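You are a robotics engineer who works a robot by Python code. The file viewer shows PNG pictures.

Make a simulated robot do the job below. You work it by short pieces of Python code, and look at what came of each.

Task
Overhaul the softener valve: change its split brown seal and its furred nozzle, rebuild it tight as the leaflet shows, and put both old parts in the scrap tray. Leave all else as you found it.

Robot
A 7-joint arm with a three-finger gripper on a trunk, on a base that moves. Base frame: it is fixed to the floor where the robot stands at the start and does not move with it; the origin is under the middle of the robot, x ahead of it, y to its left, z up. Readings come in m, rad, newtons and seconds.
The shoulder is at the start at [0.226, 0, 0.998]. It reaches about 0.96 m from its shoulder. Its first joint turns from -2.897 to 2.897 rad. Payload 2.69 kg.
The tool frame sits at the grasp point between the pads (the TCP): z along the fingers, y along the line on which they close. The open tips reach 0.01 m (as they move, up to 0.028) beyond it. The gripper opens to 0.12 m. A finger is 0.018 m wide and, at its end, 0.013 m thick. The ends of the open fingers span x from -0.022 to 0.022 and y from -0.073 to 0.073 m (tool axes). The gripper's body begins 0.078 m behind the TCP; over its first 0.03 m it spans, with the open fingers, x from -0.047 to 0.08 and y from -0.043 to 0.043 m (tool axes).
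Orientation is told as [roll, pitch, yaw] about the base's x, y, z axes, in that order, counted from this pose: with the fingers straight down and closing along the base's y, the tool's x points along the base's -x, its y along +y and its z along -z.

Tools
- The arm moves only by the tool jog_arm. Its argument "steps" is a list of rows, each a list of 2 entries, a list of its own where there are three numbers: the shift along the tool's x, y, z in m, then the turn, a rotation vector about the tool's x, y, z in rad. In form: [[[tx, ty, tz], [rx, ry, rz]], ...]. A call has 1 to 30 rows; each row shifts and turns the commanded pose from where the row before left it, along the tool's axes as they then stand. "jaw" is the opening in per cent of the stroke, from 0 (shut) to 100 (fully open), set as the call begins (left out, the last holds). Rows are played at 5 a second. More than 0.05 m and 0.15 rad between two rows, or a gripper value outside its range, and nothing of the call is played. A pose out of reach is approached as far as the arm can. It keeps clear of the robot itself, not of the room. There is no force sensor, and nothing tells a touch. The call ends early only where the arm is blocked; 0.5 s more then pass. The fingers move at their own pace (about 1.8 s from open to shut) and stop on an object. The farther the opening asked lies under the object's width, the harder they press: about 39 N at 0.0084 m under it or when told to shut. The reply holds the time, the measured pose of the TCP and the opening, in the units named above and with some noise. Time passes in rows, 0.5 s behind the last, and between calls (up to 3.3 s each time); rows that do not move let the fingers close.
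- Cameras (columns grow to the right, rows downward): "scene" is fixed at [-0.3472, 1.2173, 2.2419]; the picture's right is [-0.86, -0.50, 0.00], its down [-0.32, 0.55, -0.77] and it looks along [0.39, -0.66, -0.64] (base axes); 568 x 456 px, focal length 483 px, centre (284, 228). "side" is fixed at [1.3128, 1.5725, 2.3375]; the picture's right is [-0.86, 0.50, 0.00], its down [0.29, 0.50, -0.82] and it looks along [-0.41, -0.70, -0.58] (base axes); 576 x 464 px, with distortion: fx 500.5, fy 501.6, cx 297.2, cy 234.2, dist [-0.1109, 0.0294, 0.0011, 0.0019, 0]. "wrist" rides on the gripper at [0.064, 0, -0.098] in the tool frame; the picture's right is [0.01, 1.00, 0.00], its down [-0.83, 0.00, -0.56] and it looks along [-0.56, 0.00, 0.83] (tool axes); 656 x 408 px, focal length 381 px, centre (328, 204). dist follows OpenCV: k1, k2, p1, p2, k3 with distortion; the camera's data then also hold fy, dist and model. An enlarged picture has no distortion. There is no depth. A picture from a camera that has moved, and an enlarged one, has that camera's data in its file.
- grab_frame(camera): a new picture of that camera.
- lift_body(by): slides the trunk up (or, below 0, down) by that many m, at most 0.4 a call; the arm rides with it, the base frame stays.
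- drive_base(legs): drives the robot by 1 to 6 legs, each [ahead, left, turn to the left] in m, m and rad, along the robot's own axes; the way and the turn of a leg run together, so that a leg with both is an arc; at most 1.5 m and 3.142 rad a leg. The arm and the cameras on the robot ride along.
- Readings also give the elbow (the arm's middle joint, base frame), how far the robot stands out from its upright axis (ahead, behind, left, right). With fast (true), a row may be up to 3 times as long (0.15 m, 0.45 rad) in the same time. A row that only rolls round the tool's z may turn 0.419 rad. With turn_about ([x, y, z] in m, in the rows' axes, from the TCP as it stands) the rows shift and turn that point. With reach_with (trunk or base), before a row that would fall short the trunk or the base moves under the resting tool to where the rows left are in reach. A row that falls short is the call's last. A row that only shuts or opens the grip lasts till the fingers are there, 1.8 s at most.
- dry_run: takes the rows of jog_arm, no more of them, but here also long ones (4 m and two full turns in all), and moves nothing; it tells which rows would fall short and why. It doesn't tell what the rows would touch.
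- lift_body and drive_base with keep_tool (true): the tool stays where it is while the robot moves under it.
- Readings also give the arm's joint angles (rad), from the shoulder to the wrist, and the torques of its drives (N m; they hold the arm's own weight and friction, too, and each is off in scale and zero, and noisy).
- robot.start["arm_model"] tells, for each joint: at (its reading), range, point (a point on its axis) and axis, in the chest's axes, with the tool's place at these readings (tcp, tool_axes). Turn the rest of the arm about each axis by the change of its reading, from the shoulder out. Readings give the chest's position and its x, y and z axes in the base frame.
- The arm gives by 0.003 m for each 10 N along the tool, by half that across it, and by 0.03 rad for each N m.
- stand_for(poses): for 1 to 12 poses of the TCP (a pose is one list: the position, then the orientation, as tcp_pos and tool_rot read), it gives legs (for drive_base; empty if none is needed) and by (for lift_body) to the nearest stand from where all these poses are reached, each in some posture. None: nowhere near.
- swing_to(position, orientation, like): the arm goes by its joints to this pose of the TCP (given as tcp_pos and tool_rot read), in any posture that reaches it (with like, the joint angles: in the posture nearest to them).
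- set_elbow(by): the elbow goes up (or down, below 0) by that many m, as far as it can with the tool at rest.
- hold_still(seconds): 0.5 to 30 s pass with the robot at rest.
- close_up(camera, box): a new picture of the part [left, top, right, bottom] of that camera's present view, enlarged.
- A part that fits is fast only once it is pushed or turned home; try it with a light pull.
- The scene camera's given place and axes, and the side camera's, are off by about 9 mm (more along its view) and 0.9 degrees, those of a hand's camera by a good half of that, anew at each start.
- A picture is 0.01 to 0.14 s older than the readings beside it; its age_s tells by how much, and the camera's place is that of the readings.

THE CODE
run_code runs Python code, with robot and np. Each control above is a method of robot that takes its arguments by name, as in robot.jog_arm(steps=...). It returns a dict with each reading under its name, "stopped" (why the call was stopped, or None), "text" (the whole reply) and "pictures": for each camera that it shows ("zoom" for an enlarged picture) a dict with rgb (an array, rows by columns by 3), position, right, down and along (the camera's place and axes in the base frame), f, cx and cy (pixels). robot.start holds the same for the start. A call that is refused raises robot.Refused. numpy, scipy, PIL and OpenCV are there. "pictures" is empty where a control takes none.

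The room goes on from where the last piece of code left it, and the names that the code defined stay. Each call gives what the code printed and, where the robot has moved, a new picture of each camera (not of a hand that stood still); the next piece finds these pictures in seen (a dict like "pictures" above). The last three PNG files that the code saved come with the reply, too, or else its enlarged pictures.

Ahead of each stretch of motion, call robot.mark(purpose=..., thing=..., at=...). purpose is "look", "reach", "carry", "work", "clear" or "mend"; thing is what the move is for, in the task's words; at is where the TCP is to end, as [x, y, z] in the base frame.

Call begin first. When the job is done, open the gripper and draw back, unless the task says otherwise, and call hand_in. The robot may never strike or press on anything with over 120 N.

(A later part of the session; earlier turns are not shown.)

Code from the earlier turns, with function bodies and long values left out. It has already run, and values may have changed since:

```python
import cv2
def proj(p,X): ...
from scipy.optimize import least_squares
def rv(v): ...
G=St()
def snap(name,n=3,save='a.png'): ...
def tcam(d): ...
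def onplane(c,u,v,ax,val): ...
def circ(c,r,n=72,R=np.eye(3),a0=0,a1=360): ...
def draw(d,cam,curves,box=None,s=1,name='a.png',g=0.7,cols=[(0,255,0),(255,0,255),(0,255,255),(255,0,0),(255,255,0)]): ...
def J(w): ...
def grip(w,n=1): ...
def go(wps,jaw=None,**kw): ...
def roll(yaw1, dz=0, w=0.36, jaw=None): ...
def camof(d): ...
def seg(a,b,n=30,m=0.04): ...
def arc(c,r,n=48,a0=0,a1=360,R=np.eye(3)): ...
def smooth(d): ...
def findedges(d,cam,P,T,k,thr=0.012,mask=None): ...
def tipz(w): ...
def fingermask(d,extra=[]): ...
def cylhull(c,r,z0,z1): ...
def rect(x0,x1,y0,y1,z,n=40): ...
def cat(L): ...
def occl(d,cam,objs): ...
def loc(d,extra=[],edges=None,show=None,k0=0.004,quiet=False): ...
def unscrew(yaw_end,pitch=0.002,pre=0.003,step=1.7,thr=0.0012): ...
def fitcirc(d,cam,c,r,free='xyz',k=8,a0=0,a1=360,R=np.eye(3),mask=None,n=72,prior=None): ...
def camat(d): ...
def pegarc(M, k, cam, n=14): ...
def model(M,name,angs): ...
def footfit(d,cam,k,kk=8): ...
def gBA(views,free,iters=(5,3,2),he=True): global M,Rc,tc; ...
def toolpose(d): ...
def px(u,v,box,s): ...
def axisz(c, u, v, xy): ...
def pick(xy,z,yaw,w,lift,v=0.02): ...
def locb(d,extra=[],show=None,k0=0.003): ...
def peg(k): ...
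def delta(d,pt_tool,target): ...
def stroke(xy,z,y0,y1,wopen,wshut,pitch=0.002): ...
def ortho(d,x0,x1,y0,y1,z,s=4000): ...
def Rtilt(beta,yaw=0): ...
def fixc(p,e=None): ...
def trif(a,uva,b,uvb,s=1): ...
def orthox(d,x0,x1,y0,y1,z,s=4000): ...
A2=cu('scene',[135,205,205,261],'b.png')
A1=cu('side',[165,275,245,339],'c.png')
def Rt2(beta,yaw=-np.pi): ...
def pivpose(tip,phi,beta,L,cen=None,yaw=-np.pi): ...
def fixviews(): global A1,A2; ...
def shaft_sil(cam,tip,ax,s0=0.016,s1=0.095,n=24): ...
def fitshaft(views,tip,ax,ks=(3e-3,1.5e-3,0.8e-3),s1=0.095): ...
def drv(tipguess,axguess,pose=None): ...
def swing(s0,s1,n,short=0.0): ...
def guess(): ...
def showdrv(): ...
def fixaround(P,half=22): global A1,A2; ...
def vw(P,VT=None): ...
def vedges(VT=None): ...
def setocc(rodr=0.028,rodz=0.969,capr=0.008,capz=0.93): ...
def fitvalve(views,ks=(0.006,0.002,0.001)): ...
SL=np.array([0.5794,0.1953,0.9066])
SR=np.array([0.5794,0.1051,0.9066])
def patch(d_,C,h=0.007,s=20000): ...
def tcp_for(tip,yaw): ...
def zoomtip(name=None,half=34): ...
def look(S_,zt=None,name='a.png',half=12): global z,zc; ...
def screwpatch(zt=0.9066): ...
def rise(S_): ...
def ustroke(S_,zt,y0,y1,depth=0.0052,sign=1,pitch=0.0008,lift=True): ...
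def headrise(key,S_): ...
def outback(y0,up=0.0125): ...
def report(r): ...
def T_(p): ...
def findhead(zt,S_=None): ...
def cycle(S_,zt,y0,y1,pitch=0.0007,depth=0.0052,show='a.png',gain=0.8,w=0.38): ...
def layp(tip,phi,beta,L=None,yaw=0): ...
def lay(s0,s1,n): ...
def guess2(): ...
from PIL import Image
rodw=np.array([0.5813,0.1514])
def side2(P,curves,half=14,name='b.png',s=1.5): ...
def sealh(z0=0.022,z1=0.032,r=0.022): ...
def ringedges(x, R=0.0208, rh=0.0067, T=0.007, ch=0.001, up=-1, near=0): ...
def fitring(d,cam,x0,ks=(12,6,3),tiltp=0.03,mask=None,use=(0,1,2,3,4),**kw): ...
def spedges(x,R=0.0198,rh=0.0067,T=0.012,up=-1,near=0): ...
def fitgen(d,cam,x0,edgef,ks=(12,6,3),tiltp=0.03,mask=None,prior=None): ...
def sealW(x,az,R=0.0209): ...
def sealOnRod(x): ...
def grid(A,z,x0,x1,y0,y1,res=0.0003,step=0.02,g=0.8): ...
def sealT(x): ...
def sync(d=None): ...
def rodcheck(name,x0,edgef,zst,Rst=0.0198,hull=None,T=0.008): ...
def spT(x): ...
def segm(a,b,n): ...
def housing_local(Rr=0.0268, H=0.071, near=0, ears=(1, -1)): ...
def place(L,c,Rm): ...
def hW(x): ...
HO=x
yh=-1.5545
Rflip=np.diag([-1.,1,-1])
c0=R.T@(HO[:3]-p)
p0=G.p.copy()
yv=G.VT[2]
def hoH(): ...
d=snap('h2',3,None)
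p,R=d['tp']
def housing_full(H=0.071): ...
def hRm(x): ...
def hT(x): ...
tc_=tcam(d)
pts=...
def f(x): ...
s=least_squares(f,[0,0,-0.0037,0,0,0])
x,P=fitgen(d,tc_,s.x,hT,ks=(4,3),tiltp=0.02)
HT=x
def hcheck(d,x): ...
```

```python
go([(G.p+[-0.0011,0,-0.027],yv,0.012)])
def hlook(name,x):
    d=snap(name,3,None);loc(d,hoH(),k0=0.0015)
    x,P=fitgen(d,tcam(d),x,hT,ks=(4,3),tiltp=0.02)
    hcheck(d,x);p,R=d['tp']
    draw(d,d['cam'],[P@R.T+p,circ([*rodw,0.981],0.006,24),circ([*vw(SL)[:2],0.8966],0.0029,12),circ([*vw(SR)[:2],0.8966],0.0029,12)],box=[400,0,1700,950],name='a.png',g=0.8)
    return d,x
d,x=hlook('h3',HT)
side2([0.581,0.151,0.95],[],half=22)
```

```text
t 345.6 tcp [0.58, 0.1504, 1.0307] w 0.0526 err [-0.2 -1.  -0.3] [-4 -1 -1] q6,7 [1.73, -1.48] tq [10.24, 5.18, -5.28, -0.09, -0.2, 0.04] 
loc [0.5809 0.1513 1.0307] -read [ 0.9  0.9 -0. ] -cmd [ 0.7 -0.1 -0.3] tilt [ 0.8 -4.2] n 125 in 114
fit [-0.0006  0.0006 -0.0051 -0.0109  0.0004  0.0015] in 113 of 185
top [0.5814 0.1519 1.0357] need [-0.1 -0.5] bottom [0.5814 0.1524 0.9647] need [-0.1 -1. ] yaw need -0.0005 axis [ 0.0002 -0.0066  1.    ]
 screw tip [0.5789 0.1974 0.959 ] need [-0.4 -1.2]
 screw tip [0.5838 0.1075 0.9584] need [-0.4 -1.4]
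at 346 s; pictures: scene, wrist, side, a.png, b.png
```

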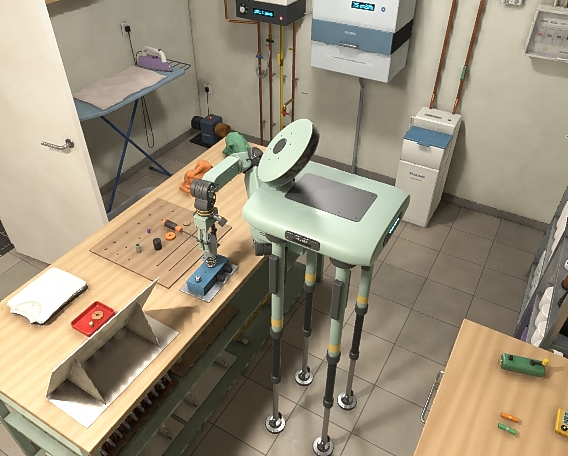

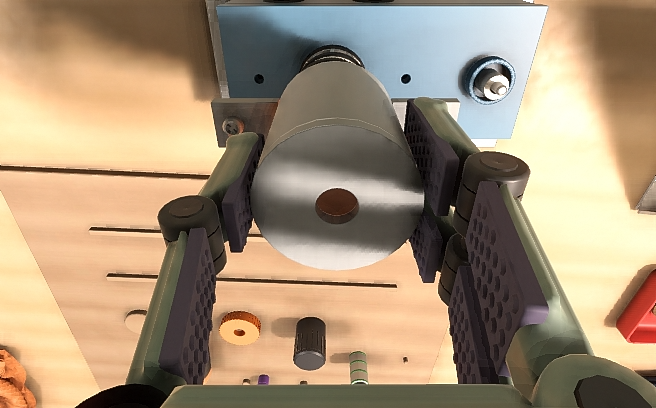

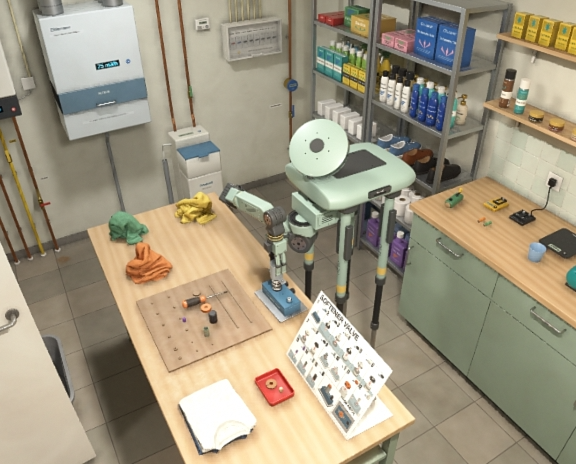

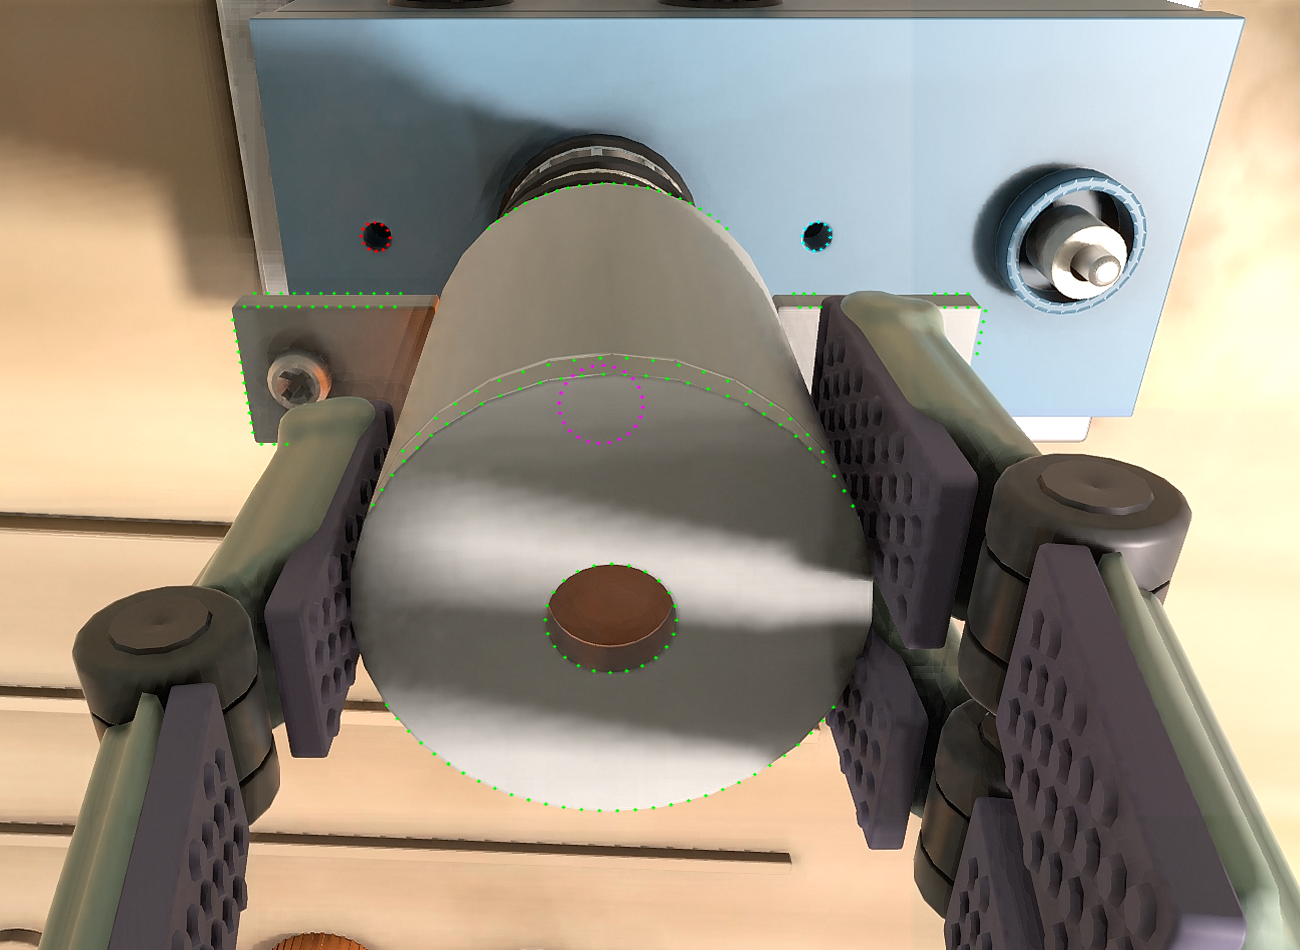

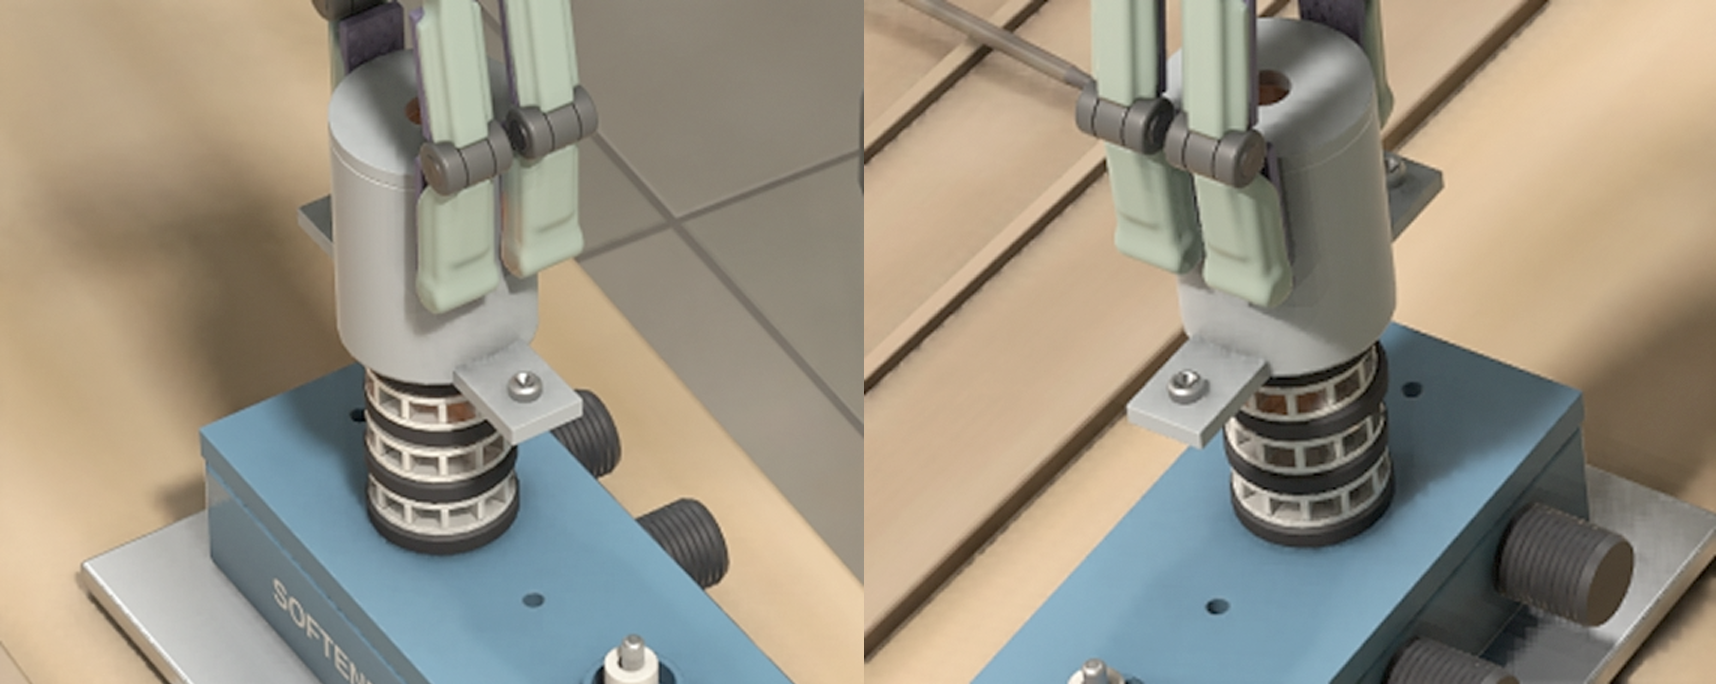

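```python
p0=G.p+[-0.0003,-0.0007,0]
for z in (1.019,1.001,0.9855):
    r=go([([p0[0],p0[1],z],yv,0.005)])
    if r['tcp_pos'][2]-z>0.003 or r['stopped']: print('resist');break
d,x=hlook('h4',x)
side2([0.581,0.151,0.93],[],half=22)
```

```text
t 346.7 tcp [0.58, 0.1509, 1.0204] w 0.0526 err [0.1 0.2 1.4] [-4  1 -1] q6,7 [1.709, -1.482] tq [10.22, 4.84, -5.54, -0.14, -0.18, -0.08] 
t 348.0 tcp [0.5801, 0.151, 1.0031] w 0.0526 err [0.2 0.3 2.1] [-4  1 -1] q6,7 [1.681, -1.473] tq [10.49, 4.65, -5.07, -0.15, -0.25, 0.01] 
t 349.3 tcp [0.5809, 0.1501, 0.9864] w 0.0526 err [ 1.  -0.6  0.9] [-4 -1 -1] q6,7 [1.655, -1.464] tq [10.09, 5.0, -5.22, -0.12, -0.17, -0.06] 
loc [0.5811 0.1508 0.9862] -read [ 0.2  0.7 -0.2] -cmd [1.2 0.1 0.7] tilt [ 0.2 -3.4] n 107 in 94
fit [-0.0006  0.0006 -0.0051 -0.0032 -0.0005  0.003 ] in 93 of 185
top [0.5817 0.1514 0.9913] need [-0.4 -0. ] bottom [0.5817 0.1514 0.9203] need [-0.4 -0. ] yaw need 0.0004 axis [-0.0005  0.0002  1.    ]
 screw tip [0.5793 0.1964 0.9142] need [-0.7 -0.2]
 screw tip [0.5841 0.1065 0.9143] need [-0.7 -0.4]
at 349 s; pictures: scene, wrist, side, a.png, b.png
```

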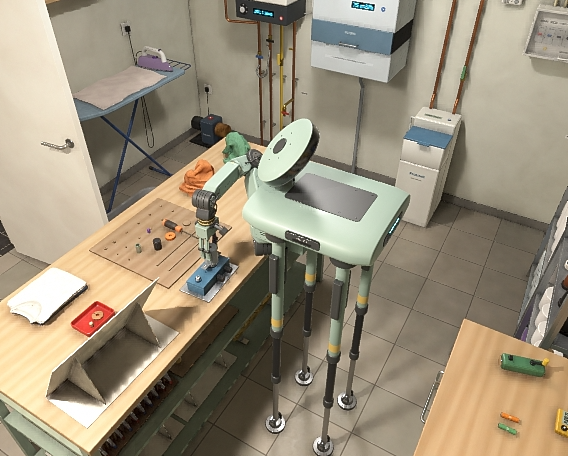

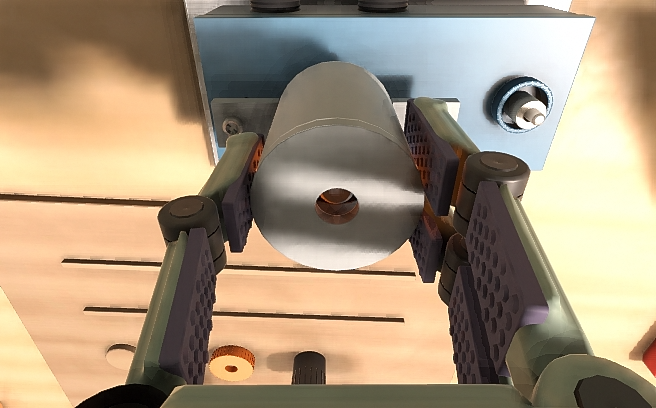

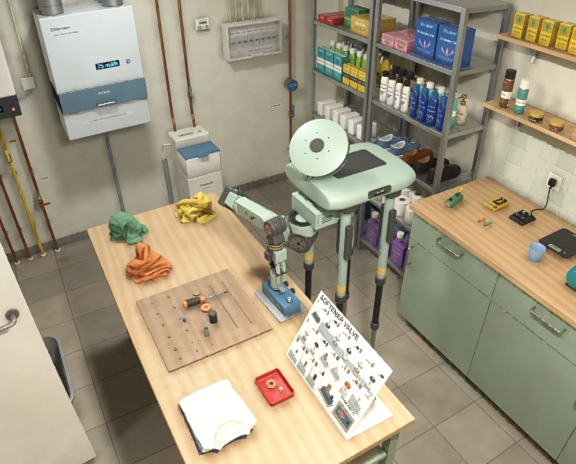

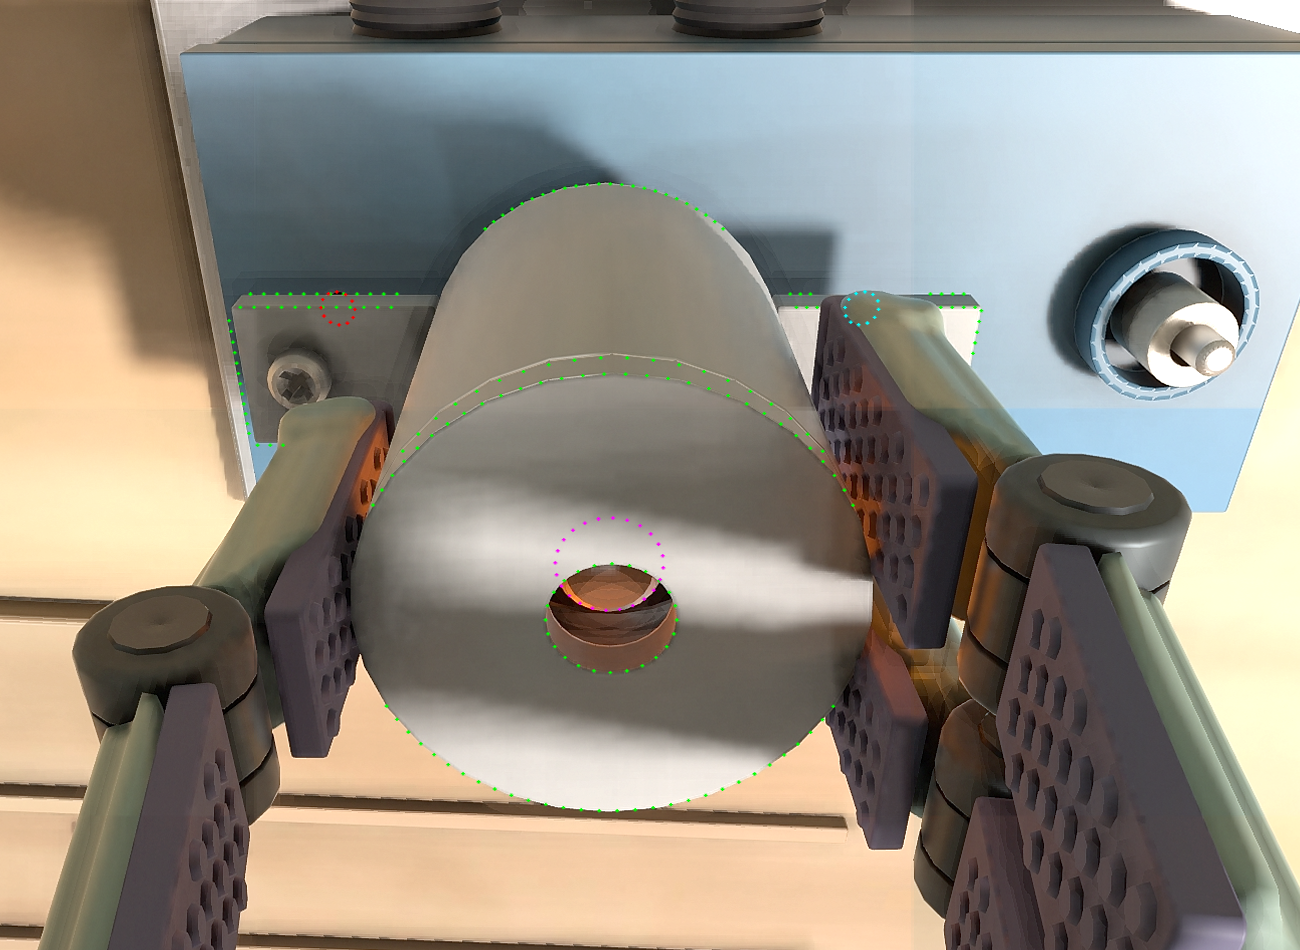

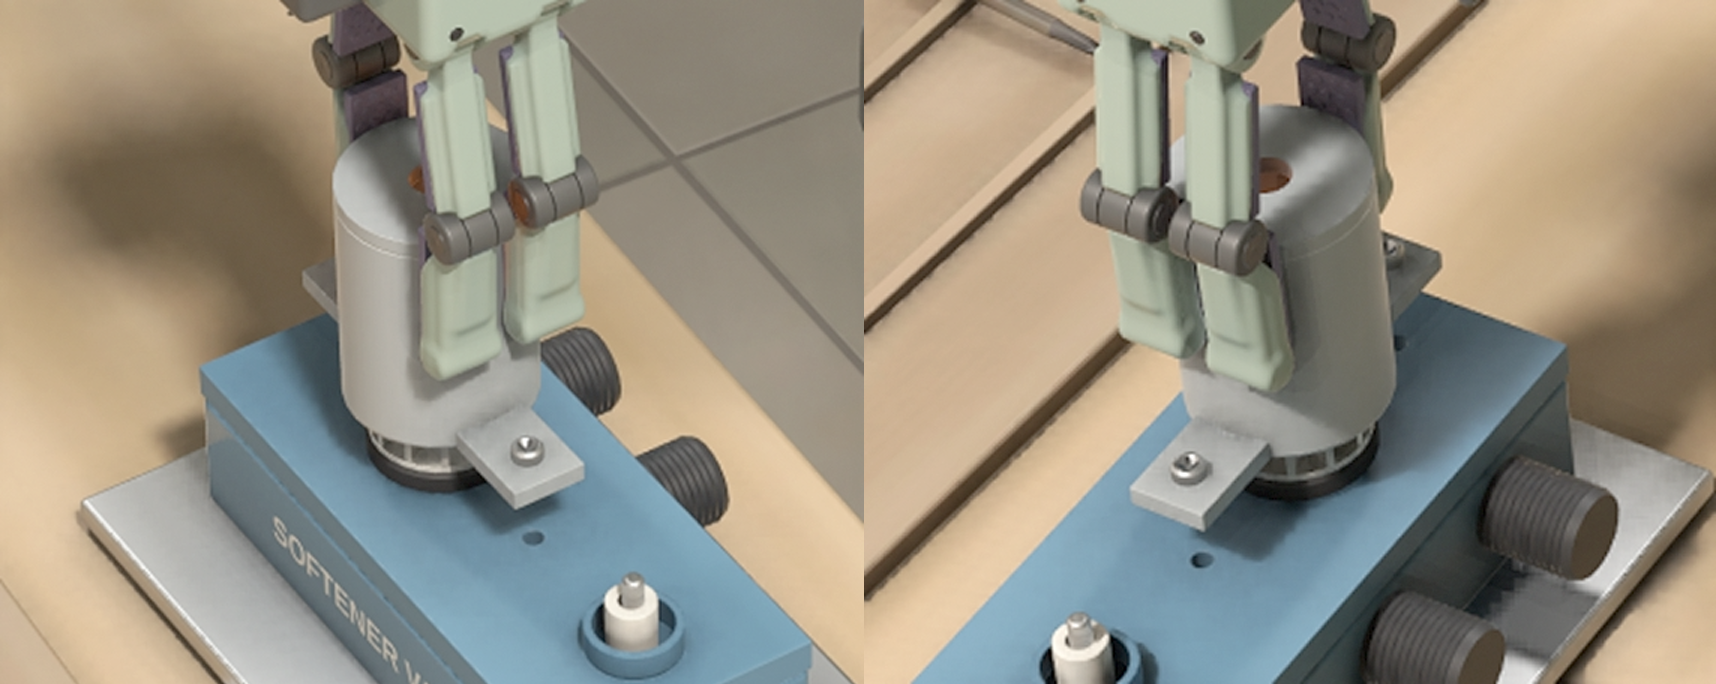

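```python
p0=G.p+[-0.0005,-0.0001,0]
r=go([([p0[0],p0[1],0.9692],yv,0.004)])
d,x=hlook('h5',x)
side2([0.581,0.151,0.915],[],half=20)
```

```text
t 350.9 tcp [0.5781, 0.1499, 0.9701] w 0.0526 err [-1.3 -0.7  0.9] [-4  1 -1] q6,7 [1.618, -1.456] tq [10.58, 5.11, -5.32, -0.15, -0.2, -0.07] 
loc [0.5796 0.1509 0.9694] -read [ 1.5  1.  -0.7] -cmd [0.2 0.3 0.2] tilt [-0.5 -4.3] n 103 in 95
fit [-0.0006  0.0006 -0.0051 -0.011   0.0008 -0.0012] in 112 of 181
top [0.5801 0.1515 0.9745] need [ 1.2 -0.1] bottom [0.58   0.1519 0.9035] need [ 1.3 -0.5] yaw need -0.0043 axis [ 0.0019 -0.0066  1.    ]
 screw tip [0.5773 0.1969 0.8978] need [ 1.2 -0.8]
 screw tip [0.5826 0.1071 0.8972] need [ 0.8 -1. ]
at 351 s; pictures: scene, wrist, side, a.png, b.png
```

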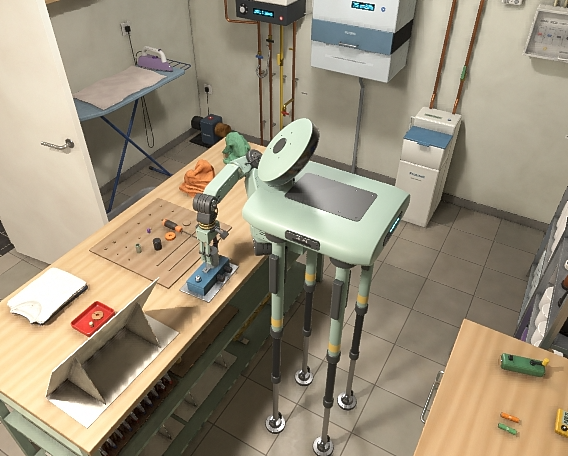

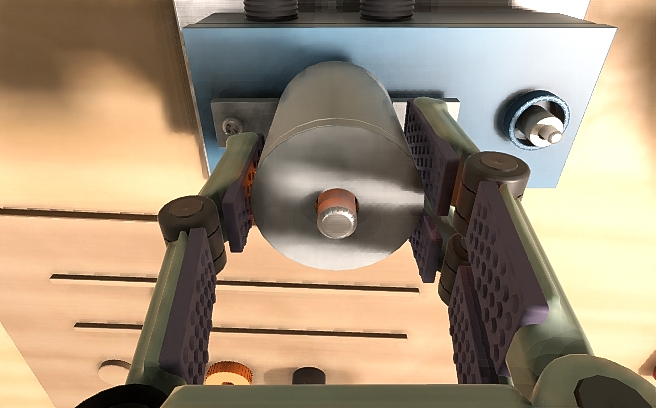

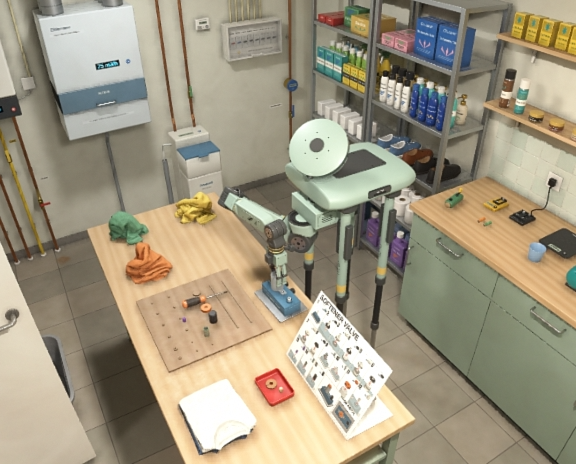

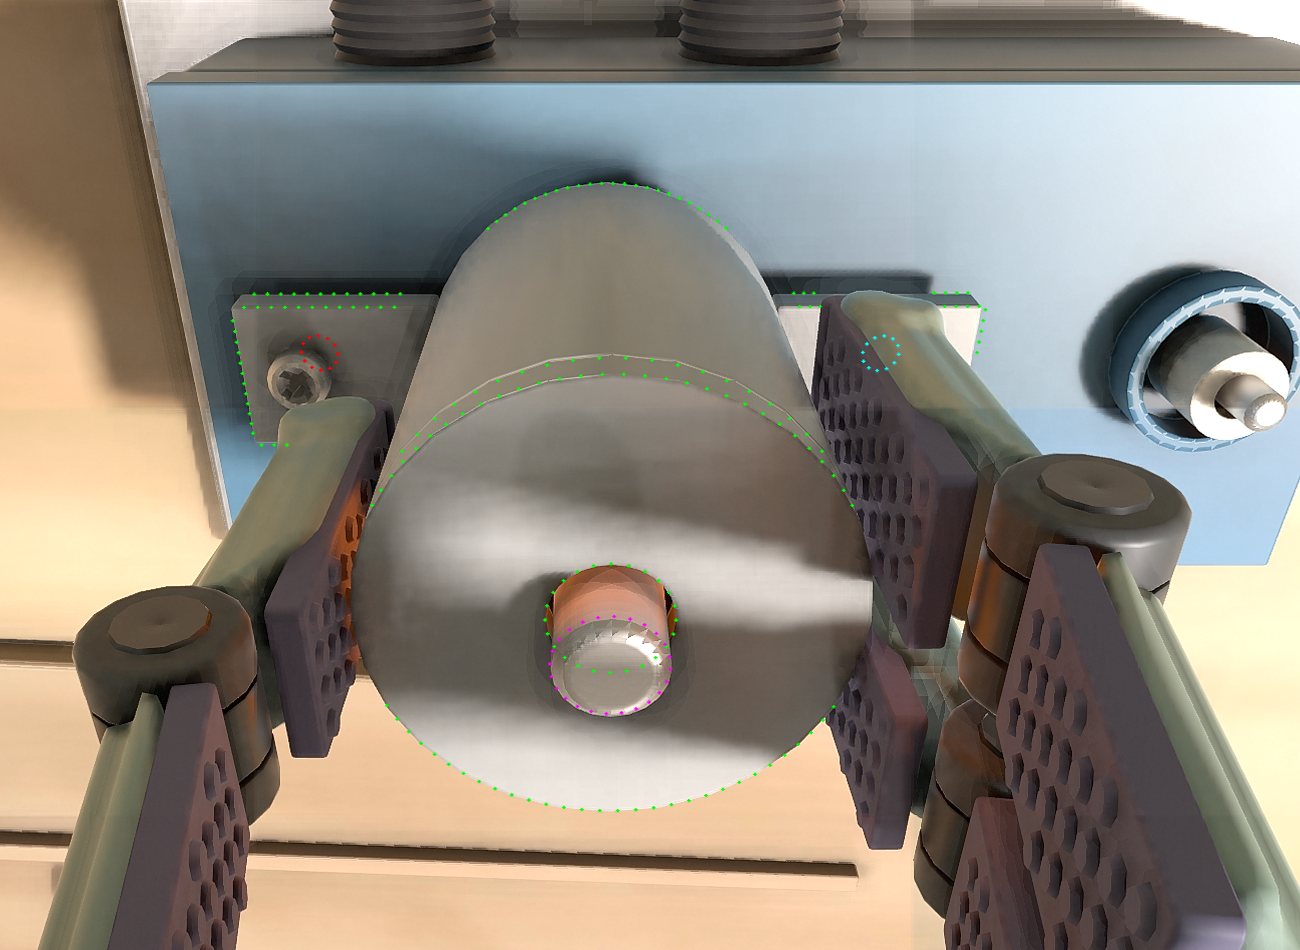

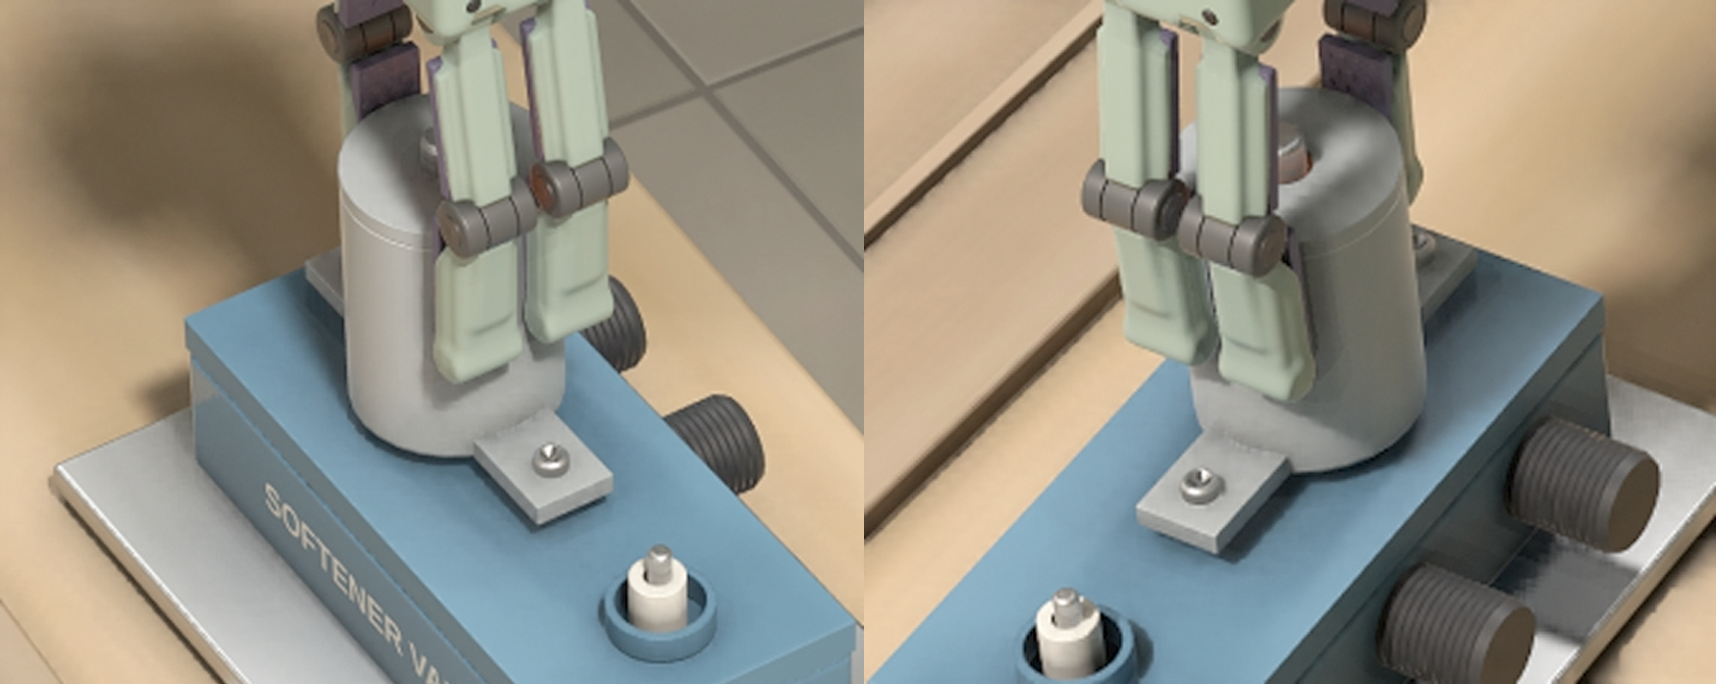

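```python
p0=G.p+[0.0010,-0.0004,0]
r=go([(p0+[0,0,-0.0005],yv-0.002,0.001),([p0[0],p0[1],0.961],yv-0.002,0.002)])
d,x=hlook('h6',x)
def earsview(name='b.png'):
    ims=[]
    for S in (SL,SR):
        P=vw(S);fixaround(P,half=6)
        row=[draw(A,fixc(A),[circ([P[0],P[1],z],0.0045,12) for z in (0.9066,0.9096,0.9126)],s=1,name=None) for A in (A1,A2)]
        ims.append(np.hstack([cv2.resize(i,(570,456)) for i in row]))
    Image.fromarray(np.vstack(ims)).save(name)
earsview()
```

```text
t 352.4 tcp [0.5801, 0.1503, 0.9643] w 0.0526 err [-0.3  0.1  3.3] [-6 -1  2] q6,7 [1.613, -1.456] tq [10.57, 3.66, -3.04, 0.01, -0.38, -0.04] 
loc [0.5809 0.1508 0.9624] -read [ 0.8  0.5 -1.9] -cmd [0.5 0.6 1.4] tilt [ 1.6 -6.2] n 124 in 113
fit [-0.0005  0.0006 -0.0048 -0.011  -0.0004 -0.0024] in 101 of 182
top [0.5814 0.1515 0.9673] need [-0.1 -0.1] bottom [0.5815 0.1518 0.8963] need [-0.2 -0.4] yaw need -0.0052 axis [-0.0013 -0.0047  1.    ]
 screw tip [0.5788 0.1968 0.8905] need [-0.3 -0.6]
 screw tip [0.5841 0.1069 0.8901] need [-0.7 -0.9]
at 352 s; pictures: scene, wrist, side, a.png, b.png
```

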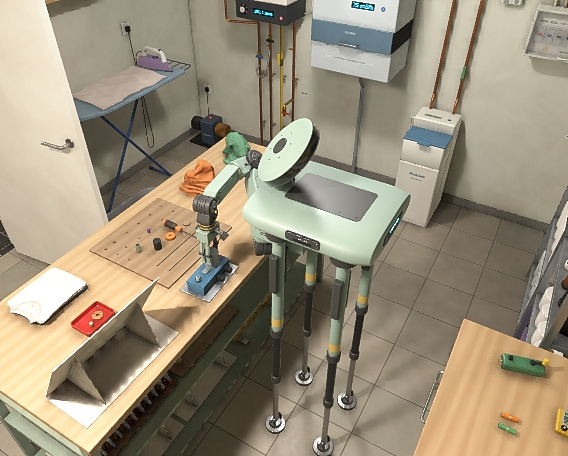

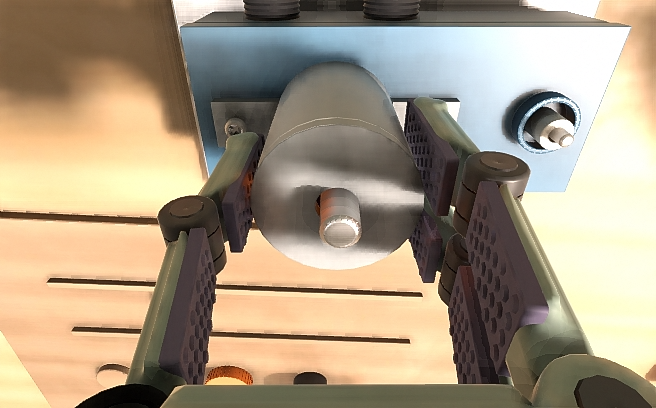

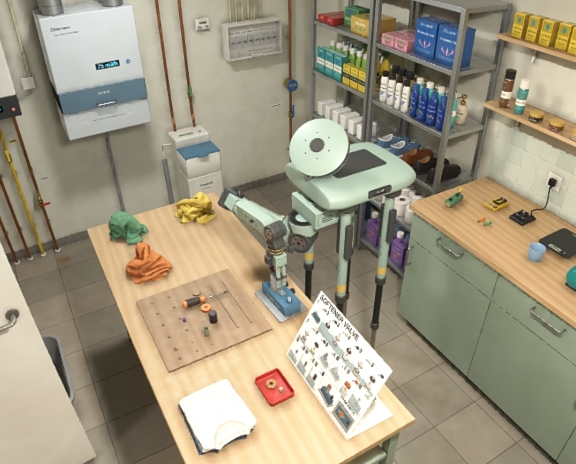

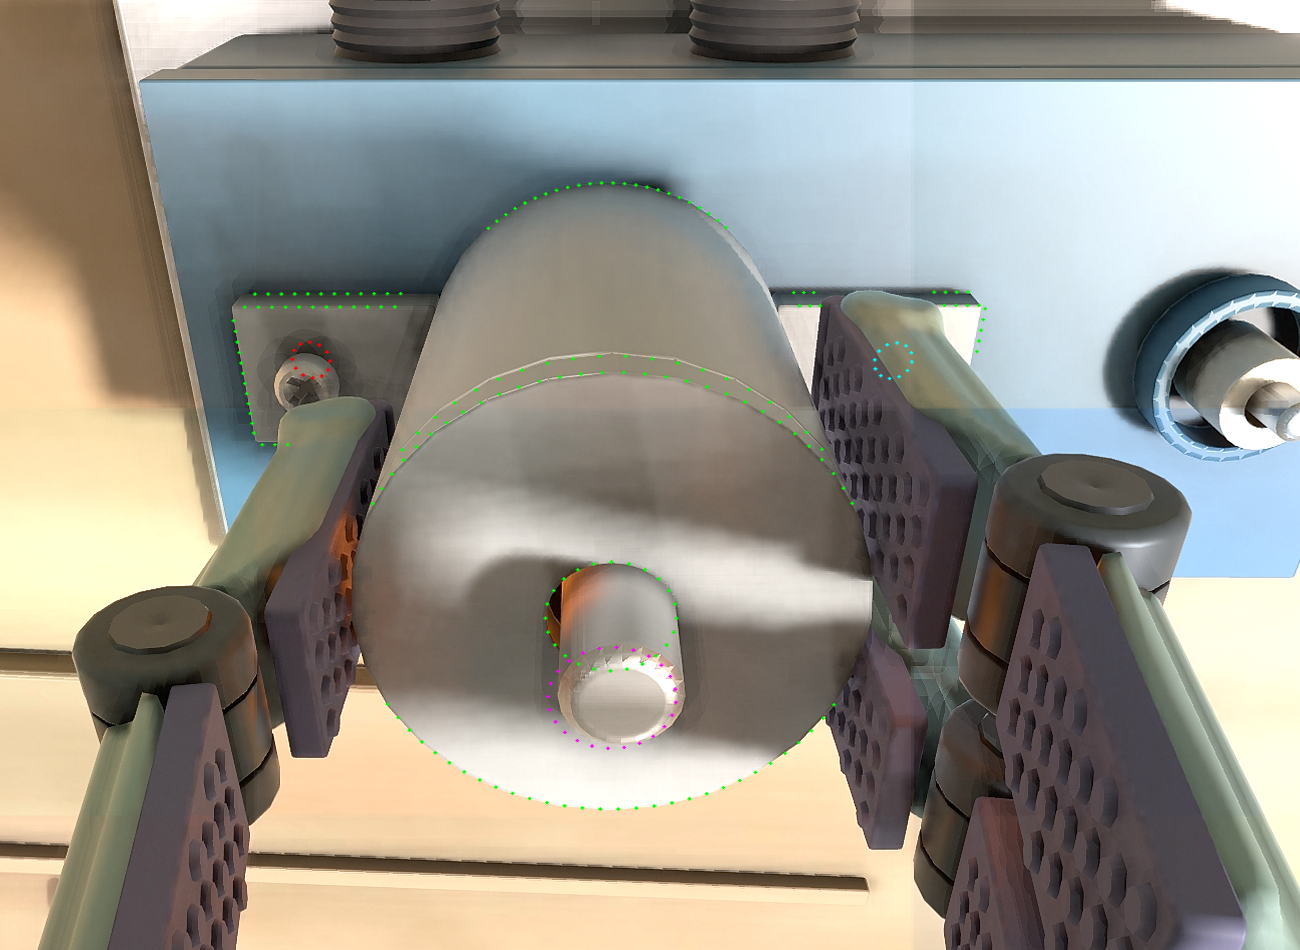

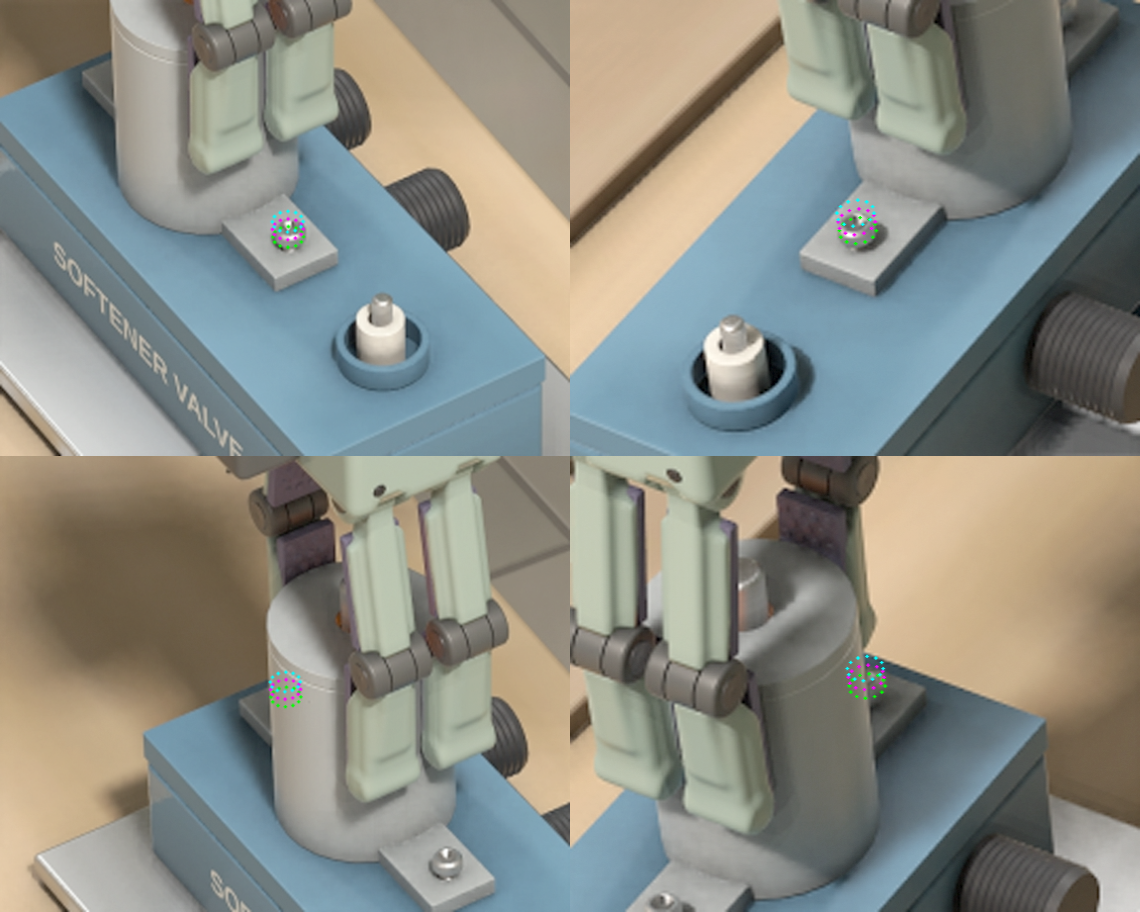

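```python
r=go([(G.p+[-0.0002,0.0008,0.0015],yv-0.004)])
d,x=hlook('h7',x)
def earsview(name='b.png'):
    ims=[]
    for S in (SL,SR):
        P=vw(S);fixaround(P,half=12)
        row=[]
        for A in (A1,A2):
            c=fixc(A);u,v=proj(c,P)
            row.append(draw(A,c,[],box=[u-60,v-55,u+60,v+45],s=5,name=None))
        ims.append(np.hstack([cv2.resize(i,(600,500)) for i in row]))
    Image.fromarray(np.vstack(ims)).save(name)
earsview()
```

```text
t 352.9 tcp [0.58, 0.1503, 0.9643] w 0.0526 err [-0.2 -0.7  1.8] [-7 -2  3] q6,7 [1.613, -1.456] tq [11.43, 4.47, -4.59, -0.04, -0.11, 0.04] 
loc [0.581  0.1509 0.9622] -read [ 1.   0.6 -2.1] -cmd [ 0.8 -0.1 -0.3] tilt [ 1.8 -6.4] n 124 in 108
fit [-0.0005  0.0006 -0.0049 -0.0104  0.0002 -0.002 ] in 106 of 182
top [0.5814 0.1515 0.9671] need [-0.1 -0.1] bottom [0.5815 0.1518 0.8961] need [-0.2 -0.4] yaw need -0.0049 axis [-0.001 -0.004  1.   ]
 screw tip [0.5788 0.1968 0.8903] need [-0.3 -0.6]
 screw tip [0.5841 0.1069 0.8899] need [-0.7 -0.9]
at 353 s; pictures: scene, wrist, side, a.png, b.png
```

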